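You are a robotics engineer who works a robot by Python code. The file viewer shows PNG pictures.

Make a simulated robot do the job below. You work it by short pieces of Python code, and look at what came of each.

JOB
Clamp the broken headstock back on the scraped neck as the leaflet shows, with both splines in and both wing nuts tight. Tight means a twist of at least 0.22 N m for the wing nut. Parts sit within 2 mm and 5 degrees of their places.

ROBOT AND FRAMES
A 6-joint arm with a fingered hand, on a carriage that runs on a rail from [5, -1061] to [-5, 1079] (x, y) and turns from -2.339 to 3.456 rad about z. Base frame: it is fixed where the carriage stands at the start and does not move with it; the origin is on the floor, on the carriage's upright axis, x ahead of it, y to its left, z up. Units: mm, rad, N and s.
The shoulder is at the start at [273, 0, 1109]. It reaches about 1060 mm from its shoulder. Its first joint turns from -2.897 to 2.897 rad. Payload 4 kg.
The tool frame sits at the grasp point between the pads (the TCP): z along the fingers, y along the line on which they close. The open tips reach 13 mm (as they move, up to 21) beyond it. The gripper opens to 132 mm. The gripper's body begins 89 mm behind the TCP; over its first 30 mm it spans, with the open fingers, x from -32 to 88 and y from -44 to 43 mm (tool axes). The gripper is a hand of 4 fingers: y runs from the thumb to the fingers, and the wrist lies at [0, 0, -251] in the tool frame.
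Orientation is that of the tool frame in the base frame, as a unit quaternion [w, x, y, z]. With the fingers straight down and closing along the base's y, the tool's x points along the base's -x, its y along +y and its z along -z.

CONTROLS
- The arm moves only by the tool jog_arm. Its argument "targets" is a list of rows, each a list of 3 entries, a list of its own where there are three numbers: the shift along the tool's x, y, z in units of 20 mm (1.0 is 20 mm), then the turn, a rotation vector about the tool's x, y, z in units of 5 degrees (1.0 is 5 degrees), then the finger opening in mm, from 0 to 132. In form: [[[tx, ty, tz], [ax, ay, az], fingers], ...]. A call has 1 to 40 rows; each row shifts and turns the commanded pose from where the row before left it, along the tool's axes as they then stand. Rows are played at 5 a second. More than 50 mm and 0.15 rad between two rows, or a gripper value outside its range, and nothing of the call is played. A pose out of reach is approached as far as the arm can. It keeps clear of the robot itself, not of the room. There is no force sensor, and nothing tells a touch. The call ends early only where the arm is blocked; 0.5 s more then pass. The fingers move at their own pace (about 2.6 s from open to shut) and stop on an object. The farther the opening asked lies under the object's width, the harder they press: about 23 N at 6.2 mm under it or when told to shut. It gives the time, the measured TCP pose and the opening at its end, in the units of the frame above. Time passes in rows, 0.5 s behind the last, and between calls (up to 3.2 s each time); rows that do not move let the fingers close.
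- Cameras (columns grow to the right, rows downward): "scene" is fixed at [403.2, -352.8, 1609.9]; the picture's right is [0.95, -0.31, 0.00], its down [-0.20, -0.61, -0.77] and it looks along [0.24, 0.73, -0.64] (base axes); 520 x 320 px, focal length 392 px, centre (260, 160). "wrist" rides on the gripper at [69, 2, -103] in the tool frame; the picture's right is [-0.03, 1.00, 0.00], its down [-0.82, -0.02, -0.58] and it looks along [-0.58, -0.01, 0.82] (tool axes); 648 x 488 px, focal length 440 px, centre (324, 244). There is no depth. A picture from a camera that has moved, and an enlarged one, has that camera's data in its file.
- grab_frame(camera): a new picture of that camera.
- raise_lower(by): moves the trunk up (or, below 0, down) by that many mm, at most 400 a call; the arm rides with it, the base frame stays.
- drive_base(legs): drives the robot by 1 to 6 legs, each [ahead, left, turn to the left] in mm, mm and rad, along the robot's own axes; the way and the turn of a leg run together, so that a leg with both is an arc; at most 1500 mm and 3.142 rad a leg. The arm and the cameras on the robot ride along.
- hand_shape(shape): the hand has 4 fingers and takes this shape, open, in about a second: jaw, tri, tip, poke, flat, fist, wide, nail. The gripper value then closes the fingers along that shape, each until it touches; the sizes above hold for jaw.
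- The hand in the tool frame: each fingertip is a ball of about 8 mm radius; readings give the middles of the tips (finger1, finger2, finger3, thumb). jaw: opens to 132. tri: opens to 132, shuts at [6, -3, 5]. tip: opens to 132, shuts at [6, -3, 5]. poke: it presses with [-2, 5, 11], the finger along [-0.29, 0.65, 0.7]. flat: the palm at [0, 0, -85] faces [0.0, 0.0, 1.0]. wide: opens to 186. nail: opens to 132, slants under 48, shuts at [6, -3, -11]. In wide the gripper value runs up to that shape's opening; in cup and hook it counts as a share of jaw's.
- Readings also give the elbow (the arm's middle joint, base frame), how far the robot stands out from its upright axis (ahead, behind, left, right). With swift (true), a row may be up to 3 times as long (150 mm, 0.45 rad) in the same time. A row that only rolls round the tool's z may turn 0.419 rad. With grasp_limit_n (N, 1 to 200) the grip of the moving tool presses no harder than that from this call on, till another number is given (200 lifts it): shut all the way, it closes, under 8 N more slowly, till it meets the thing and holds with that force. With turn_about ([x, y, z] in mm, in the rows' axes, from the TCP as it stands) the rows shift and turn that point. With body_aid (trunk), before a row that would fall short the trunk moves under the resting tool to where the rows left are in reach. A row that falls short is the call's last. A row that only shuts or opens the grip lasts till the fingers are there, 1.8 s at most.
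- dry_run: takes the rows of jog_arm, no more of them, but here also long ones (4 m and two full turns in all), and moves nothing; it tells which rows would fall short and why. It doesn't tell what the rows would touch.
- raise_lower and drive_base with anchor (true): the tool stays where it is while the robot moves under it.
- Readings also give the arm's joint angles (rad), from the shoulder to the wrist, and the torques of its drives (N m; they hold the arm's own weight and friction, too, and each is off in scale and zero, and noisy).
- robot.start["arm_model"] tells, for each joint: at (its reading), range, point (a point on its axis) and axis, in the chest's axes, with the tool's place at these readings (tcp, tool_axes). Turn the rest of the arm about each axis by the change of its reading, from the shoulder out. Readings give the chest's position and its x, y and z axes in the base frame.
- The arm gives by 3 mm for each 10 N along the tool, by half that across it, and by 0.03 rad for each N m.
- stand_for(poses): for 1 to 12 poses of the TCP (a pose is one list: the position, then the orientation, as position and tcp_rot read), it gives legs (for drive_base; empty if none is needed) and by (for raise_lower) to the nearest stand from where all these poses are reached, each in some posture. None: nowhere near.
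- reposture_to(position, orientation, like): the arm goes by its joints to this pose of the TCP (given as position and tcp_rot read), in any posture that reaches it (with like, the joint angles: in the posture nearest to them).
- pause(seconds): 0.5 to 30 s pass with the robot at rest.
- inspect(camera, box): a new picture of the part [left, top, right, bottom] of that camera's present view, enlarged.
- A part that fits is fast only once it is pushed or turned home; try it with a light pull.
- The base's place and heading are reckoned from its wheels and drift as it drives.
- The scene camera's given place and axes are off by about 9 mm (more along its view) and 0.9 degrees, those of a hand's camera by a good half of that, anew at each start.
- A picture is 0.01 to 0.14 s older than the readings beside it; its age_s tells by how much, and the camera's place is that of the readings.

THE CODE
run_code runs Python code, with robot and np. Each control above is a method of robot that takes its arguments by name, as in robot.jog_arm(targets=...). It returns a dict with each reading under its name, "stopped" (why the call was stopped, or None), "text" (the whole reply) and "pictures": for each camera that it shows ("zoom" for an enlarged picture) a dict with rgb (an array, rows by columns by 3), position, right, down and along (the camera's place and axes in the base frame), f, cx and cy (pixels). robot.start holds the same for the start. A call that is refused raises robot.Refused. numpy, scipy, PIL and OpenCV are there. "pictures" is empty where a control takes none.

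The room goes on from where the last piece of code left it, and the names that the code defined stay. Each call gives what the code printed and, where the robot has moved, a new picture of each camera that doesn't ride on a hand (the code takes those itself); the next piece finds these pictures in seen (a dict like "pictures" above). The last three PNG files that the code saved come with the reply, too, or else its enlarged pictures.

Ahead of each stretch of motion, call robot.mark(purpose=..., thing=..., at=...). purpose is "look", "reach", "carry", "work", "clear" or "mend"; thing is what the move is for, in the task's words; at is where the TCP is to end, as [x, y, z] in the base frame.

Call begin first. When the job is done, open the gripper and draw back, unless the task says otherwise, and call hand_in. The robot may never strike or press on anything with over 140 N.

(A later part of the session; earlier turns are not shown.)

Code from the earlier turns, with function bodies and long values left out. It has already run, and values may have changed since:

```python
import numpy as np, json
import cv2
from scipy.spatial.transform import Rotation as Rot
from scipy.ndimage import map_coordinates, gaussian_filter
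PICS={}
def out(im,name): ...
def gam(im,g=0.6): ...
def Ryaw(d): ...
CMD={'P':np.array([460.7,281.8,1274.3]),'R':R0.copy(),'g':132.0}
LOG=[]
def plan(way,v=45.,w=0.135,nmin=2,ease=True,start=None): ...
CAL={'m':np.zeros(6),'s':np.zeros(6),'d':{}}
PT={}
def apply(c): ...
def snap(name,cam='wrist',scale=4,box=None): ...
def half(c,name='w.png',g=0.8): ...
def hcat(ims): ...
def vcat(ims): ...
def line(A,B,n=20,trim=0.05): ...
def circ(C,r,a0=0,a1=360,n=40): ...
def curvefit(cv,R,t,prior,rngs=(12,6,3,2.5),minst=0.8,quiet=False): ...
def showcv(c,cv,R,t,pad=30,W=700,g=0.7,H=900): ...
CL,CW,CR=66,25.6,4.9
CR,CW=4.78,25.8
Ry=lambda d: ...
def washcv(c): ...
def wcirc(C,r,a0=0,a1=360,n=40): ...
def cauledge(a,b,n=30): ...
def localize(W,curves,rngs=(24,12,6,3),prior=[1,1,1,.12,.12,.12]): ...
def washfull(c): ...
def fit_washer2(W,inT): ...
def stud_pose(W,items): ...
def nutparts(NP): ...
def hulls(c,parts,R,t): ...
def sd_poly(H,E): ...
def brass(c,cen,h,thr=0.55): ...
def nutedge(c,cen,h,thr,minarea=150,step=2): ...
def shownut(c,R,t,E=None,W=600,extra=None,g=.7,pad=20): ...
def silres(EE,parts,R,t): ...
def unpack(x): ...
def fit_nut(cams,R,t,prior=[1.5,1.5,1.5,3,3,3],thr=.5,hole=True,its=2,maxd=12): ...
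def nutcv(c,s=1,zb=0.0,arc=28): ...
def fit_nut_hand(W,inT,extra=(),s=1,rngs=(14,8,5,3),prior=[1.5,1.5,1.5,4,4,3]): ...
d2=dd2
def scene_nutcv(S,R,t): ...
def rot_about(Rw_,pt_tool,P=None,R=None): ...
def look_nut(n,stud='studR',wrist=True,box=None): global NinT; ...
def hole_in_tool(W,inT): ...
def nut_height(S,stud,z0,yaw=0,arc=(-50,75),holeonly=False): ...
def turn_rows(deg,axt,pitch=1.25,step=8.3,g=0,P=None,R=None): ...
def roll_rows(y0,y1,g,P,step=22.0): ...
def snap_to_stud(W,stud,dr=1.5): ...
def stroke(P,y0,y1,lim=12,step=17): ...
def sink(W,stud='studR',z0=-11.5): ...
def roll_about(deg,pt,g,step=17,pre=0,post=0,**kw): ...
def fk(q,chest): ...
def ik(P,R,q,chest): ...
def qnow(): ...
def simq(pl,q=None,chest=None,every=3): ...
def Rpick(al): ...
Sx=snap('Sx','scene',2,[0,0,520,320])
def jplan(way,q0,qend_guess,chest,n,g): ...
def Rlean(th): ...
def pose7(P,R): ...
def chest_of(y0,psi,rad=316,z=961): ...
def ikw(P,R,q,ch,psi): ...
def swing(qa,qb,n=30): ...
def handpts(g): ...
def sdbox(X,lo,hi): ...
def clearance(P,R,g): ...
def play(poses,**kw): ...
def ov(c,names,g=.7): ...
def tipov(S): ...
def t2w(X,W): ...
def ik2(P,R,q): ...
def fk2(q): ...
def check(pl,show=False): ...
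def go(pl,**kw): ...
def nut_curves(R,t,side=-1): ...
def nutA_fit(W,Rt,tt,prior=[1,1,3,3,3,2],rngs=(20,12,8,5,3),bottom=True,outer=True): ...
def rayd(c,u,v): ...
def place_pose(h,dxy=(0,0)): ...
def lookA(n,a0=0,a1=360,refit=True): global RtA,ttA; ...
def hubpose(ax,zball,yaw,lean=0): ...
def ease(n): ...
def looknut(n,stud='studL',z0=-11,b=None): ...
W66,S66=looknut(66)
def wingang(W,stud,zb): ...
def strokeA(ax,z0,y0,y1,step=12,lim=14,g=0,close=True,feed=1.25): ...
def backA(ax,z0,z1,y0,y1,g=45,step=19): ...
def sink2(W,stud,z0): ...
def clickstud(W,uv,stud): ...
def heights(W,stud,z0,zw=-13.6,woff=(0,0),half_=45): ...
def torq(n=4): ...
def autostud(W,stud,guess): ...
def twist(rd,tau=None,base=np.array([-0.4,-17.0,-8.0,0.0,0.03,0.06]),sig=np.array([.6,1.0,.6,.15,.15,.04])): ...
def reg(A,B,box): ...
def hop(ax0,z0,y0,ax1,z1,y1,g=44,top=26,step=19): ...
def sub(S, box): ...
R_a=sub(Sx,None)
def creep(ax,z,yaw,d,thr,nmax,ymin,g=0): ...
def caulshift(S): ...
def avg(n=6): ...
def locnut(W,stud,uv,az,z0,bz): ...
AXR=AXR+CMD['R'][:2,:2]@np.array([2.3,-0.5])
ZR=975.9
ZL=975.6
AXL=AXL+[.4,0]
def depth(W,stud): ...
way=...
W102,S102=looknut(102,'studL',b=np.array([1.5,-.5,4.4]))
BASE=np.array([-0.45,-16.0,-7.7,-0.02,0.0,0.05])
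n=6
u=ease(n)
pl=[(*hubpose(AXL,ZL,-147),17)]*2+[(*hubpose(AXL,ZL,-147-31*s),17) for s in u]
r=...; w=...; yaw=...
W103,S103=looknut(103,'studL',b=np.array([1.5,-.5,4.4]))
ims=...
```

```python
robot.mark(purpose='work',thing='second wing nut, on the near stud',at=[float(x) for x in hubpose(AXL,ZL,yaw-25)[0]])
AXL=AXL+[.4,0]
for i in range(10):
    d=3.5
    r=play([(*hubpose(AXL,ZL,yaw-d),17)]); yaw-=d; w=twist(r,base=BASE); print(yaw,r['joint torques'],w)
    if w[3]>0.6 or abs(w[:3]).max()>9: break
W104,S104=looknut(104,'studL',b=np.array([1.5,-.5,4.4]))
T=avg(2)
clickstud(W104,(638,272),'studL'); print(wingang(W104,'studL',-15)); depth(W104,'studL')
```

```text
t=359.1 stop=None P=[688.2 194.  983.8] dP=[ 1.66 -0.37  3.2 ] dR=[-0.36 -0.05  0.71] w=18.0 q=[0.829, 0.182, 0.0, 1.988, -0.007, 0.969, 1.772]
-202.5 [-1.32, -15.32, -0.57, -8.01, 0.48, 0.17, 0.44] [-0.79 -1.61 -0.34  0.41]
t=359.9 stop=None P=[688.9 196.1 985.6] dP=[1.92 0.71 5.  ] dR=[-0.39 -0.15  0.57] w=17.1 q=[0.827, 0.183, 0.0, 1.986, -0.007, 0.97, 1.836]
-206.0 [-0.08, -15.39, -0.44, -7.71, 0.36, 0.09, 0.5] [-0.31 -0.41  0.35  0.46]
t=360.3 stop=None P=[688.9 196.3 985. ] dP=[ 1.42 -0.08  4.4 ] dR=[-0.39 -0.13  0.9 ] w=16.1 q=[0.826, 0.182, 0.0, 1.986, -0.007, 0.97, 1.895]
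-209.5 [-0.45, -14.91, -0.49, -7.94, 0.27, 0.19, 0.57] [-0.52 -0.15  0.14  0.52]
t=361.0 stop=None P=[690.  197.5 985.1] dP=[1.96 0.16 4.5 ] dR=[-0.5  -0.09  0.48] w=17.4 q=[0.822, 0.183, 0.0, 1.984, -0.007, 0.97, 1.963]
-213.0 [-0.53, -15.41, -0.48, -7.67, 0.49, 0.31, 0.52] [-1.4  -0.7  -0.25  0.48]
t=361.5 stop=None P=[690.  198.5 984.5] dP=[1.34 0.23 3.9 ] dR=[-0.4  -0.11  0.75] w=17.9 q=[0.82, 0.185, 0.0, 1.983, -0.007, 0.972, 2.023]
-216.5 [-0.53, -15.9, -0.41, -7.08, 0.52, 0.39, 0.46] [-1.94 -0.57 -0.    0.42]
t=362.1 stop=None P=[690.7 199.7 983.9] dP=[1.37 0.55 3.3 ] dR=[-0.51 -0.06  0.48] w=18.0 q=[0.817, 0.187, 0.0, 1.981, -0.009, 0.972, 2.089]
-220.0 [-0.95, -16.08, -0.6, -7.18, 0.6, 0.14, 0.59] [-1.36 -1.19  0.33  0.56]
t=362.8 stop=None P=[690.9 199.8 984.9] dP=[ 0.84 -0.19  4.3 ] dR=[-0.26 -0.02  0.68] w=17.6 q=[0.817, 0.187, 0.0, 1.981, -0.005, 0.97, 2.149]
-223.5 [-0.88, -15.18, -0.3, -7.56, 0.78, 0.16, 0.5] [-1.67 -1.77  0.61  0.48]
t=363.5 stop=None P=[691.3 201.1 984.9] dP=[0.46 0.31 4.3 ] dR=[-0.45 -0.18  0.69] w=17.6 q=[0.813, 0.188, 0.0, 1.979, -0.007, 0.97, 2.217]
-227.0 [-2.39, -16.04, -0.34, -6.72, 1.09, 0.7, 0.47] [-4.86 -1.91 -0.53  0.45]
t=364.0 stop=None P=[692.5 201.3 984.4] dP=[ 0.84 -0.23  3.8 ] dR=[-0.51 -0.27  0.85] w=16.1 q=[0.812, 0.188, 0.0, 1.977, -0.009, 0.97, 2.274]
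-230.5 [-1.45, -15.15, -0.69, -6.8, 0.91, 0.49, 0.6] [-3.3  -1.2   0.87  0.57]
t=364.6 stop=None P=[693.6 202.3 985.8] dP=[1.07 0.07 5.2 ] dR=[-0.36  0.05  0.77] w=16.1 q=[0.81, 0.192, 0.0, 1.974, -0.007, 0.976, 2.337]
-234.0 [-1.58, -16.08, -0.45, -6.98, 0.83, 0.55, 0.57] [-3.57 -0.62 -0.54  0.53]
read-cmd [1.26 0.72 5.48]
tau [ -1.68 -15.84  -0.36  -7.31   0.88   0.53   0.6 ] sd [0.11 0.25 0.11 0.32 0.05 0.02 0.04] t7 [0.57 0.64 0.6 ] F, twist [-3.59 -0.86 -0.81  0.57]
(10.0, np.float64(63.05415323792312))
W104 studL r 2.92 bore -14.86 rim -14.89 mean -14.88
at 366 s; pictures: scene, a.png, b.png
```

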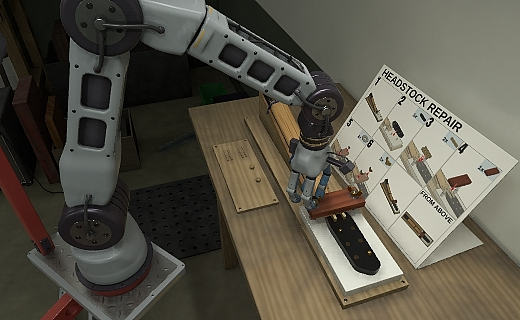

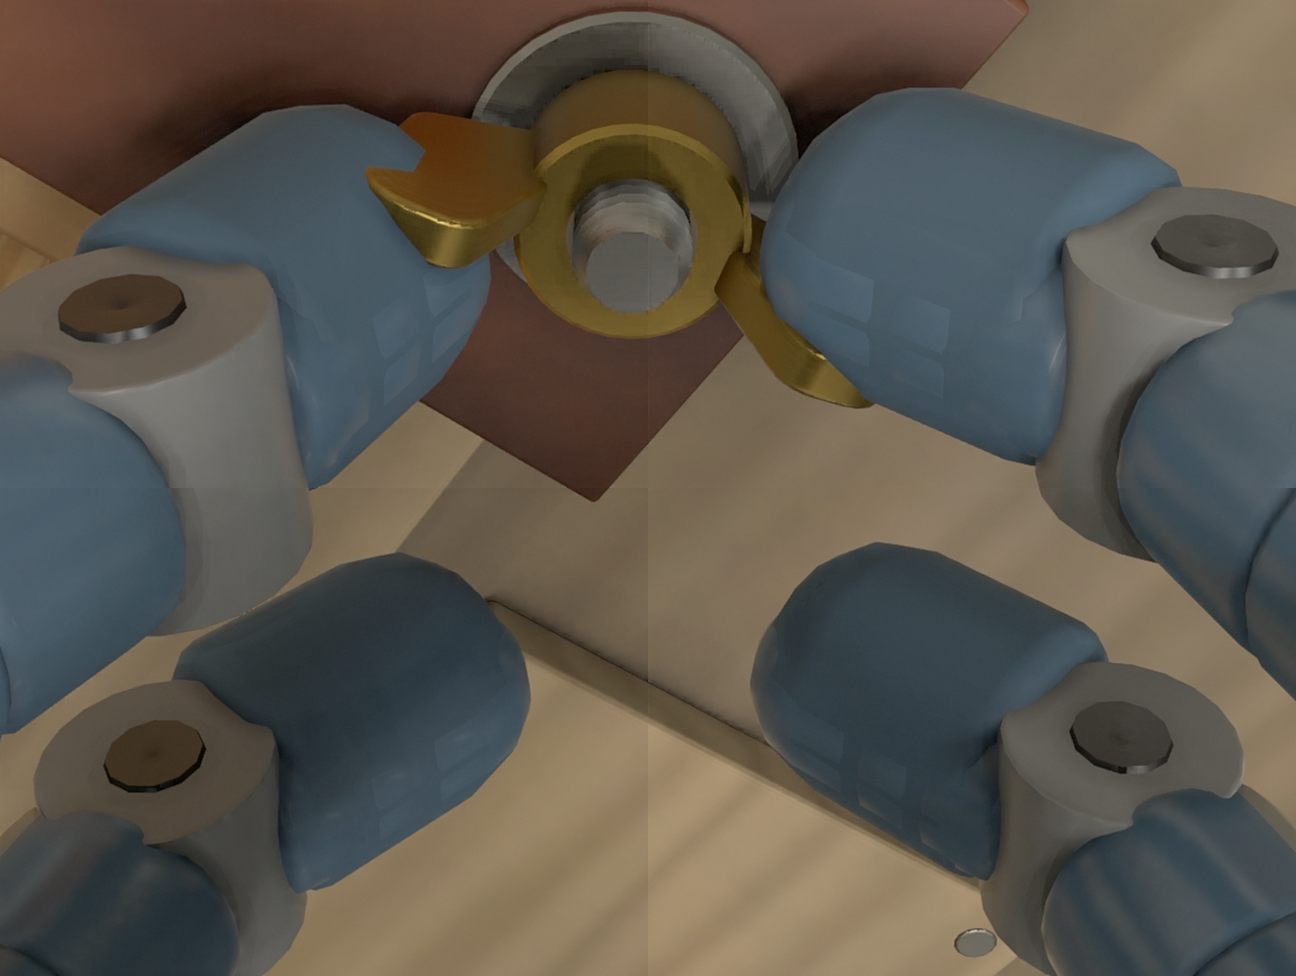

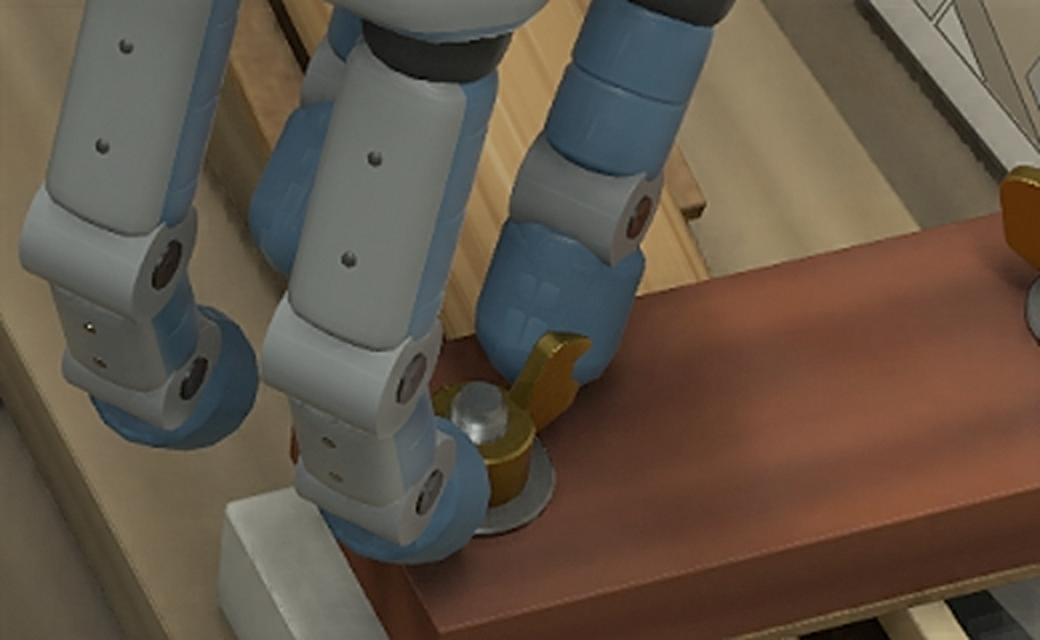

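```python
R66=sub(S66,None); 
def edge_off(S,A,B,ref):
    # offset of a straight edge, in pixels along its normal, against the reference picture
    A,B=np.array(A,float),np.array(B,float); d=(B-A)/np.linalg.norm(B-A); n=np.array([-d[1],d[0]]); s=np.linspace(0,1,25); k=np.arange(-7,7.01,.25); o=[]
    for im in (ref,S):
        g=np.log(cv2.cvtColor(im['rgb'],cv2.COLOR_RGB2GRAY).astype(float)+5)
        X=A+s[:,None,None]*(B-A)+k[None,:,None]*n; p_=map_coordinates(g,[X[...,1],X[...,0]],order=1).mean(0); e=np.abs(np.gradient(gaussian_filter(p_,2))); i=e.argmax(); w=e[max(i-4,0):i+5]; o.append((k[max(i-4,0):i+5]*w).sum()/w.sum())
    return round(o[1]-o[0],2)
im=gam(R_a['rgb'][:400,:700],.8).copy()
E={'front low near':((150,355),(225,337)),'front low far':((480,270),(550,253)),'back top near':((150,171),(260,146)),'left end low':((82,260),(125,335))}
for k,(A,B) in E.items(): cv2.line(im,A,B,(0,255,0),1)
out(cv2.resize(im,None,fx=2,fy=2),'a.png')
for nm in ['S78','S80','S82c','S83','S86c','S88c','S89c','S91','S93','S94','S95','S97','S98','S98r','S99','S100','S101','S102','S103','S104']:
    S=sub(PICS[nm],None); print(nm,{k:float(edge_off(S,A,B,R_a)) for k,(A,B) in E.items()})
```

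```text
code181:7: RuntimeWarning: invalid value encountered in scalar divide
  X=A+s[:,None,None]*(B-A)+k[None,:,None]*n; p_=map_coordinates(g,[X[...,1],X[...,0]],order=1).mean(0); e=np.abs(np.gradient(gaussian_filter(p_,2))); i=e.argmax(); w=e[max(i-4,0):i+5]; o.append((k[max(i-4,0):i+5]*w).sum()/w.sum())
S78 {'front low near': nan, 'front low far': nan, 'back top near': 0.29, 'left end low': 0.0}
S80 {'front low near': nan, 'front low far': nan, 'back top near': 0.03, 'left end low': -5.67}
S82c {'front low near': nan, 'front low far': -1.69, 'back top near': 0.56, 'left end low': 1.82}
S83 {'front low near': nan, 'front low far': -1.45, 'back top near': -0.67, 'left end low': nan}
S86c {'front low near': 0.52, 'front low far': 1.22, 'back top near': 0.74, 'left end low': 1.32}
S88c {'front low near': -0.02, 'front low far': 2.31, 'back top near': 0.54, 'left end low': 1.07}
S89c {'front low near': -0.25, 'front low far': 2.77, 'back top near': 0.51, 'left end low': 0.83}
S91 {'front low near': nan, 'front low far': 2.8, 'back top near': 0.3, 'left end low': nan}
S93 {'front low near': nan, 'front low far': 2.56, 'back top near': 0.05, 'left end low': nan}
S94 {'front low near': nan, 'front low far': nan, 'back top near': 0.58, 'left end low': -5.5}
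S95 {'front low near': nan, 'front low far': nan, 'back top near': 0.21, 'left end low': 0.6}
S97 {'front low near': nan, 'front low far': nan, 'back top near': -0.43, 'left end low': -0.96}
S98 {'front low near': nan, 'front low far': nan, 'back top near': -0.44, 'left end low': 1.58}
S98r {'front low near': nan, 'front low far': 2.73, 'back top near': 5.33, 'left end low': nan}
S99 {'front low near': nan, 'front low far': 2.8, 'back top near': -0.45, 'left end low': nan}
S100 {'front low near': nan, 'front low far': 2.77, 'back top near': -0.77, 'left end low': nan}
S101 {'front low near': -1.73, 'front low far': 2.81, 'back top near': -0.43, 'left end low': 0.81}
S102 {'front low near': nan, 'front low far': nan, 'back top near': -0.24, 'left end low': 0.77}
S103 {'front low near': nan, 'front low far': nan, 'back top near': -0.88, 'left end low': 0.59}
S104 {'front low near': nan, 'front low far': nan, 'back top near': -0.26, 'left end low': 0.82}
at 366 s; pictures: a.png
```

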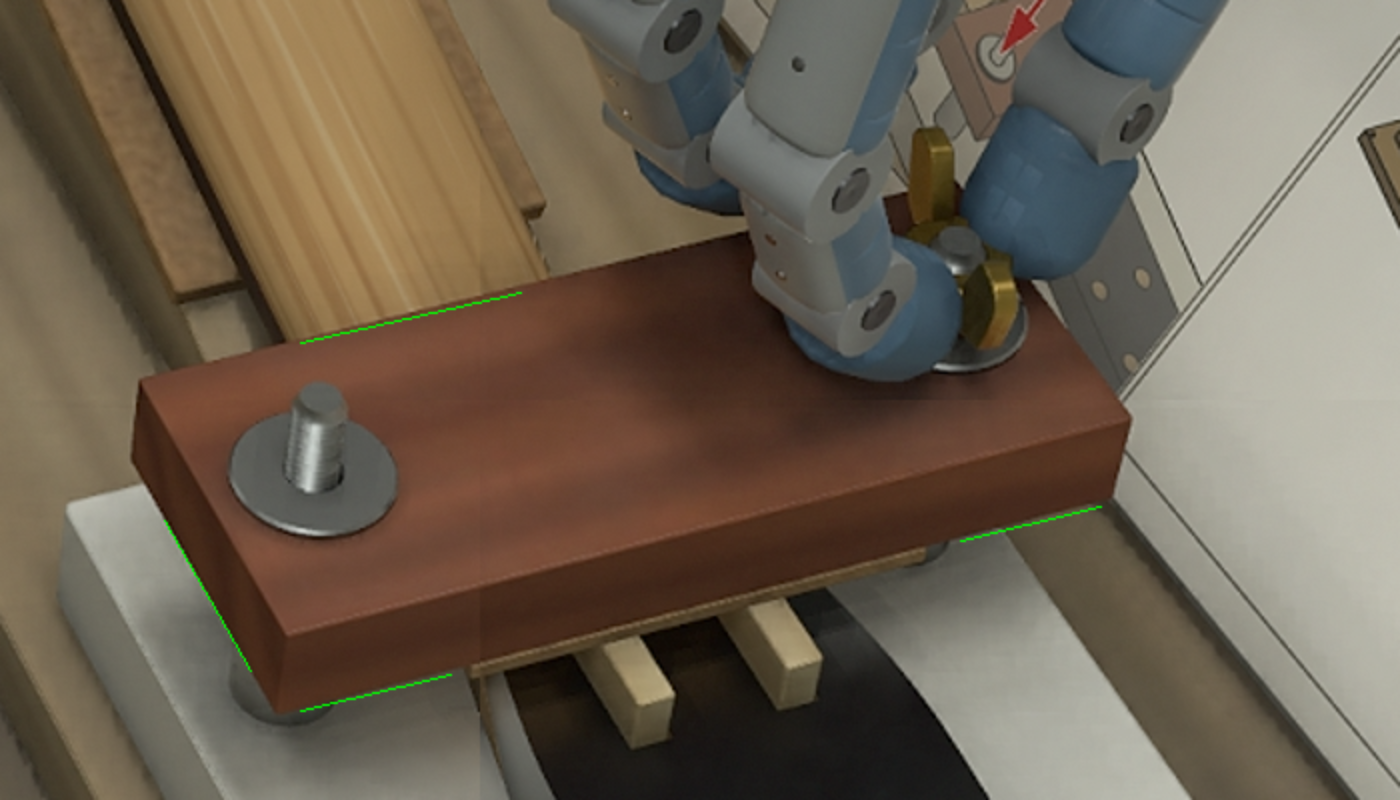

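```python
Pend=np.array([735.,228.,1105.])
pl0=[(*hubpose(AXL,ZL,yaw+6),30),(*hubpose(AXL,ZL+5,yaw+12),40)]
way=[(*hubpose(AXL,ZL+24,yaw+26),44),(Pend,Ryaw(-95),110)]
pl=plan(way,v=[10,30],w=.145,start=pl0[-1]); check(pl0+pl)
robot.mark(purpose='clear',thing='second wing nut and the clamp',at=[float(x) for x in Pend])
r=go(pl0+pl)
W105=snap('W105',scale=3); half(W105,'a.png',g=.75)
S105=snap('S105','scene',box=[285,165,415,285])
out(gam(S105['rgb'],.8),'b.png')
out(cv2.resize(gam(sub(S105,None)['rgb'][:400,:700],.8),None,fx=2,fy=2,interpolation=cv2.INTER_CUBIC),'c.png')
```

```text
rows 20 qmin [ 0.75  0.13  1.64 -0.01  0.96 -0.02] qmax [0.83 0.19 1.99 0.   1.31 2.34] step [0.01 0.01 0.03 0.01 0.02 0.14] end [ 0.75  0.19  1.64  0.    1.31 -0.02] clear (-0.2, 'caul') at 0
t=370.0 stop=None P=[ 735.4  229.5 1108.3] dP=[0.4 1.5 3.3] dR=[-0.16  0.01 -0.11] w=100.6 q=[0.744, 0.188, 0.0, 1.632, -0.003, 1.319, -0.009]
at 370 s; pictures: scene, a.png, b.png, c.png
```

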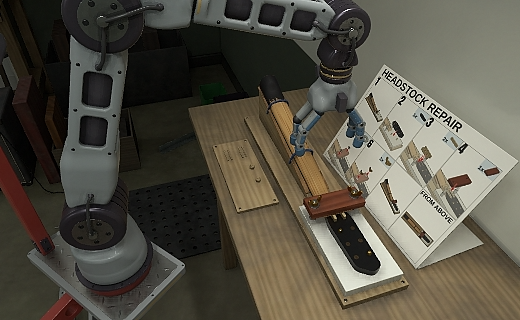

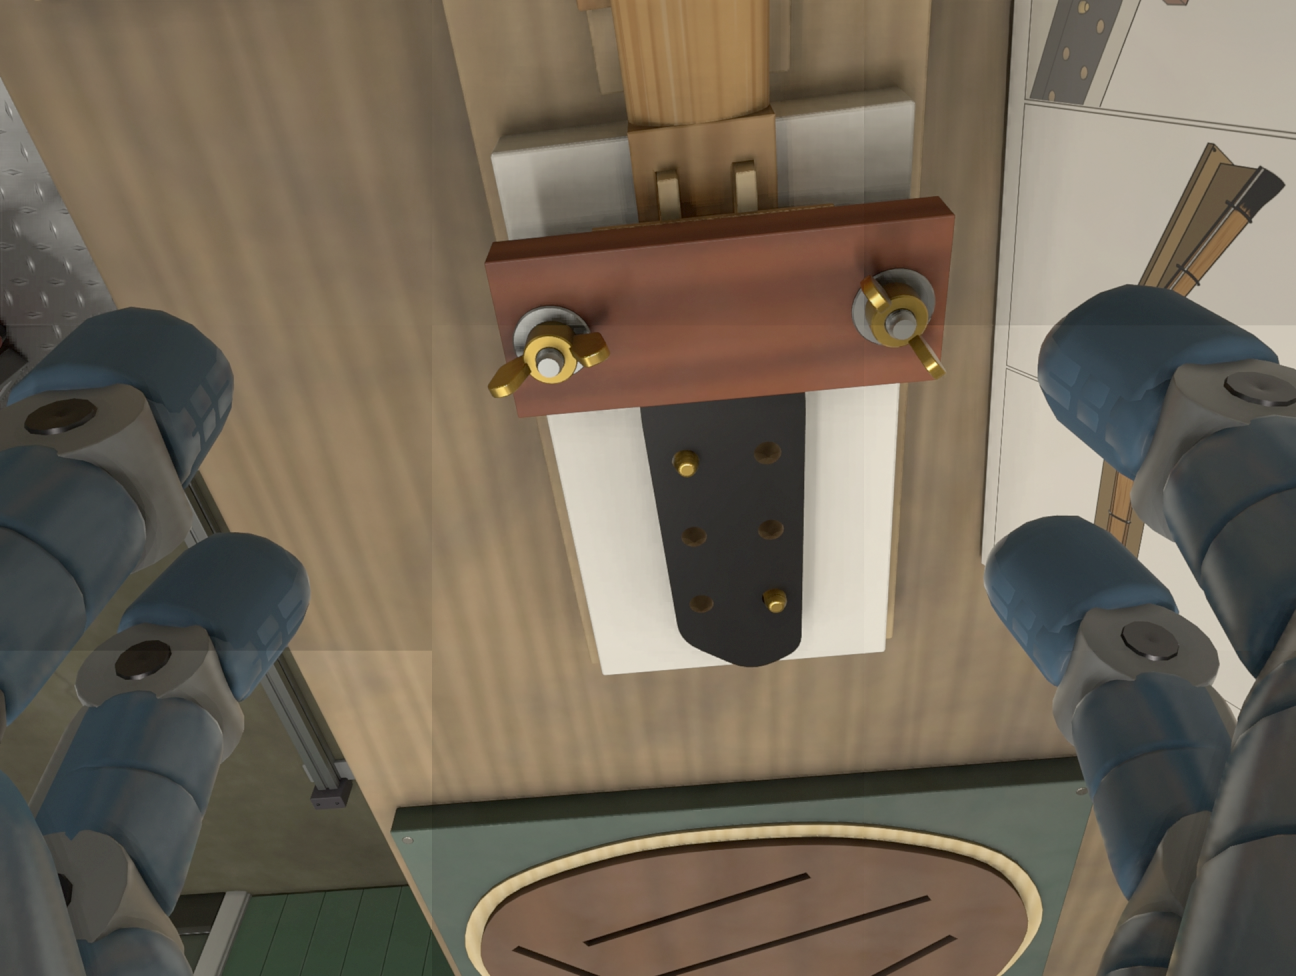

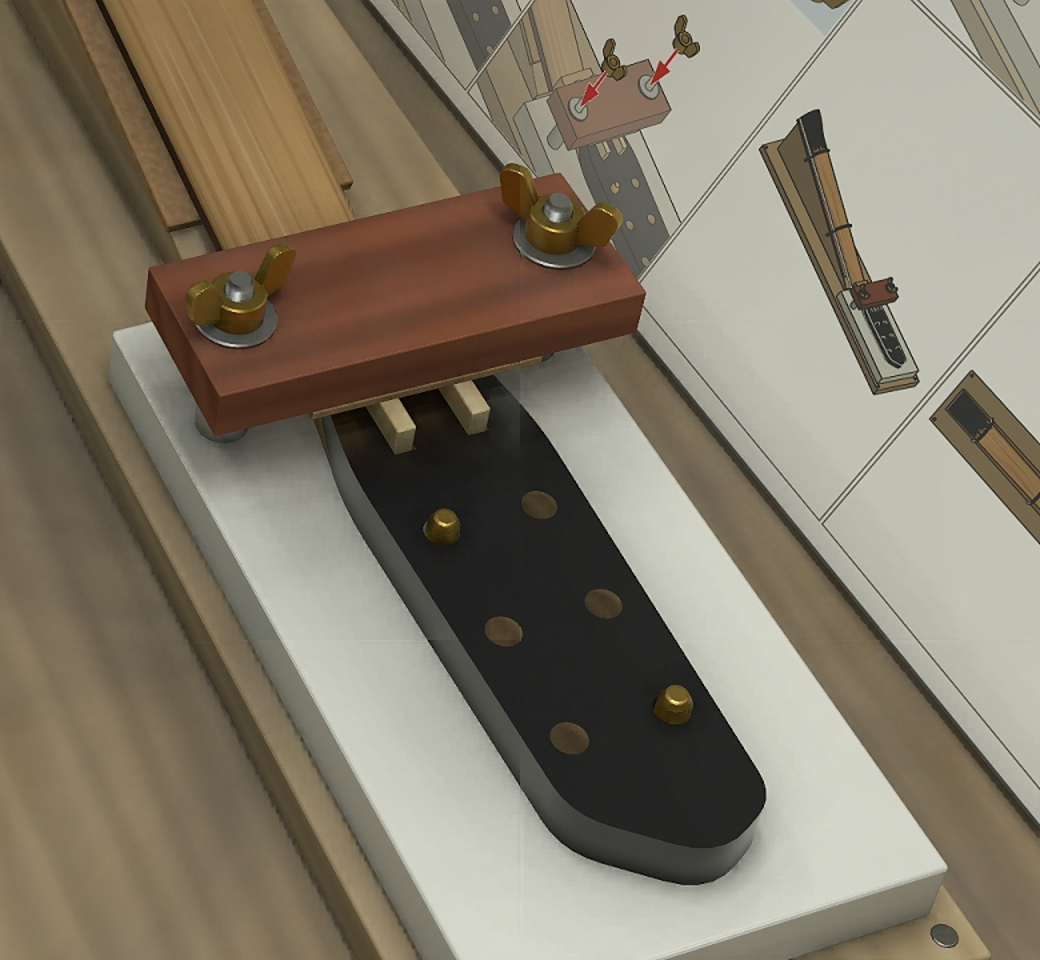

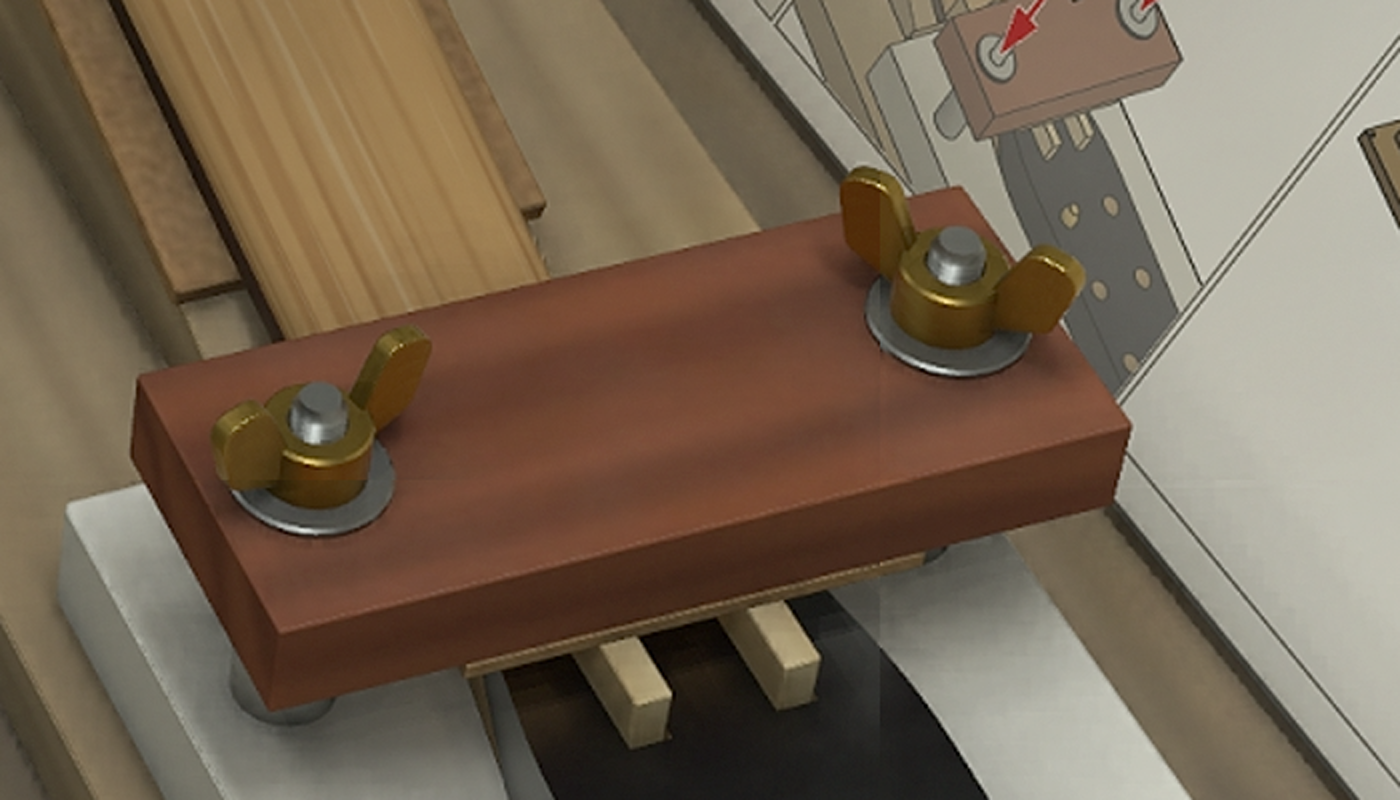

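```python
W=W105; CAL['d']['W105']=np.r_[CMD['P']+[.5,1.,3.5]-W['TP'],0,0,0]; apply(W)
localize(W,[circ(d2,5),circ(PT['d3'],5),circ(PT['d4'],5),circ(PT['d5'],5),circ(PT['pin1'],2.2),circ(PT['studL'],2.95),circ(PT['studR'],2.95)],rngs=(12,8,5,3),prior=[2,2,2,.2,.2,.2])
mid=(PT['studL']+PT['studR'])/2; print(CL,CW)
hx,hy=66.,26.
ed=[line((-hx+2,-hy,0),(hx-2,-hy,0)),line((-hx+2,hy,0),(hx-2,hy,0)),line((-hx,-hy+2,0),(-hx,hy-2,0)),line((hx,-hy+2,0),(hx,hy-2,0))]
cv=[(W,e) for e in ed]+[(S105,e) for e in ed]
Rc2,tc2=curvefit(cv,np.eye(3),mid+[0,0,-15.8],[1.5,1.5,1.5,1.5,1.5,1.5],rngs=(10,6,4,3),minst=.4)
print('caul top centre - stud mid',tc2-mid,'angles',Rot.from_matrix(Rc2).as_rotvec(degrees=True),'stud line',np.degrees(np.arctan2(*(PT['studR']-PT['studL'])[[1,0]])))
for s in ('studL','studR'):
    cw=[(W,circ((0,0,0),11.5,30,150,30)),(S105,circ((0,0,0),11.5,180,300,30))]
    _,tw=curvefit(cw,np.eye(3),PT[s]+[0,0,-14.3],[1,1,1,.05,.05,.01],rngs=(6,4,3),quiet=True,minst=.4); print(s,'washer',tw-PT[s])
ref={'rgb':Sx['rgb'][165*8:285*8,285*8:415*8]}
for nm,b in (('headstock tip',(560,820,760,895)),('holes',(480,590,630,655)),('spline L',(380,400,420,455)),('spline R',(455,385,495,438))): print(nm,'shift px since before the nuts were tightened',[float(x) for x in reg(ref,S105,b)])
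out(showcv(W,cv[:4],Rc2,tc2,W=1200),'a.png')
```

```text
curves [(40, -0.3, 0.4), (40, -0.0, 0.2), (40, -0.0, 0.2), (40, -0.0, 0.3), (40, 0.7, 0.7), (40, 0.2, 0.2), (40, 0.2, 0.2)] shift [-0.47 -0.11 -1.1 ] [-0.05  0.02 -0.05]
true-cmd [0.96 1.11 4.6 ] [-0.21 -0.06 -0.03]
66 25.8
curves [(20, -0.5, 0.5), (20, 0.8, 0.8), (20, 0.2, 0.2), (20, -0.0, 0.0), (20, -0.8, 0.8), (19, 0.2, 0.2), (20, -0.0, 0.1), (19, -0.2, 0.2)] shift [ 0.36 -0.21 -0.98] [ 0.32  0.02 -0.43]
caul top centre - stud mid [  0.36  -0.21 -16.78] angles [ 0.32  0.02 -0.43] stud line 0.36565483900827017
studL washer [  0.31   0.08 -15.47]
studR washer [  0.75   0.11 -15.08]
headstock tip shift px since before the nuts were tightened [0.02, -0.31, 1.0]
holes shift px since before the nuts were tightened [-0.3, -0.15, 0.98]
spline L shift px since before the nuts were tightened [-1.21, 0.19, 0.99]
spline R shift px since before the nuts were tightened [-1.0, 0.06, 1.0]
at 370 s; pictures: a.png
```

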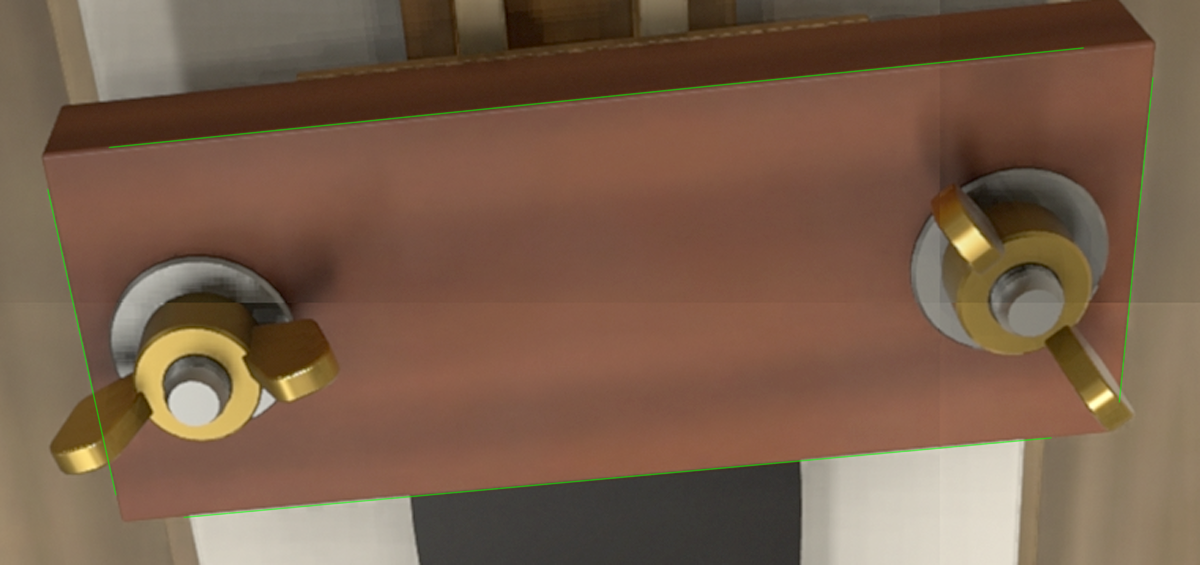

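Request:
hand_in()

```text
Handed in.
```

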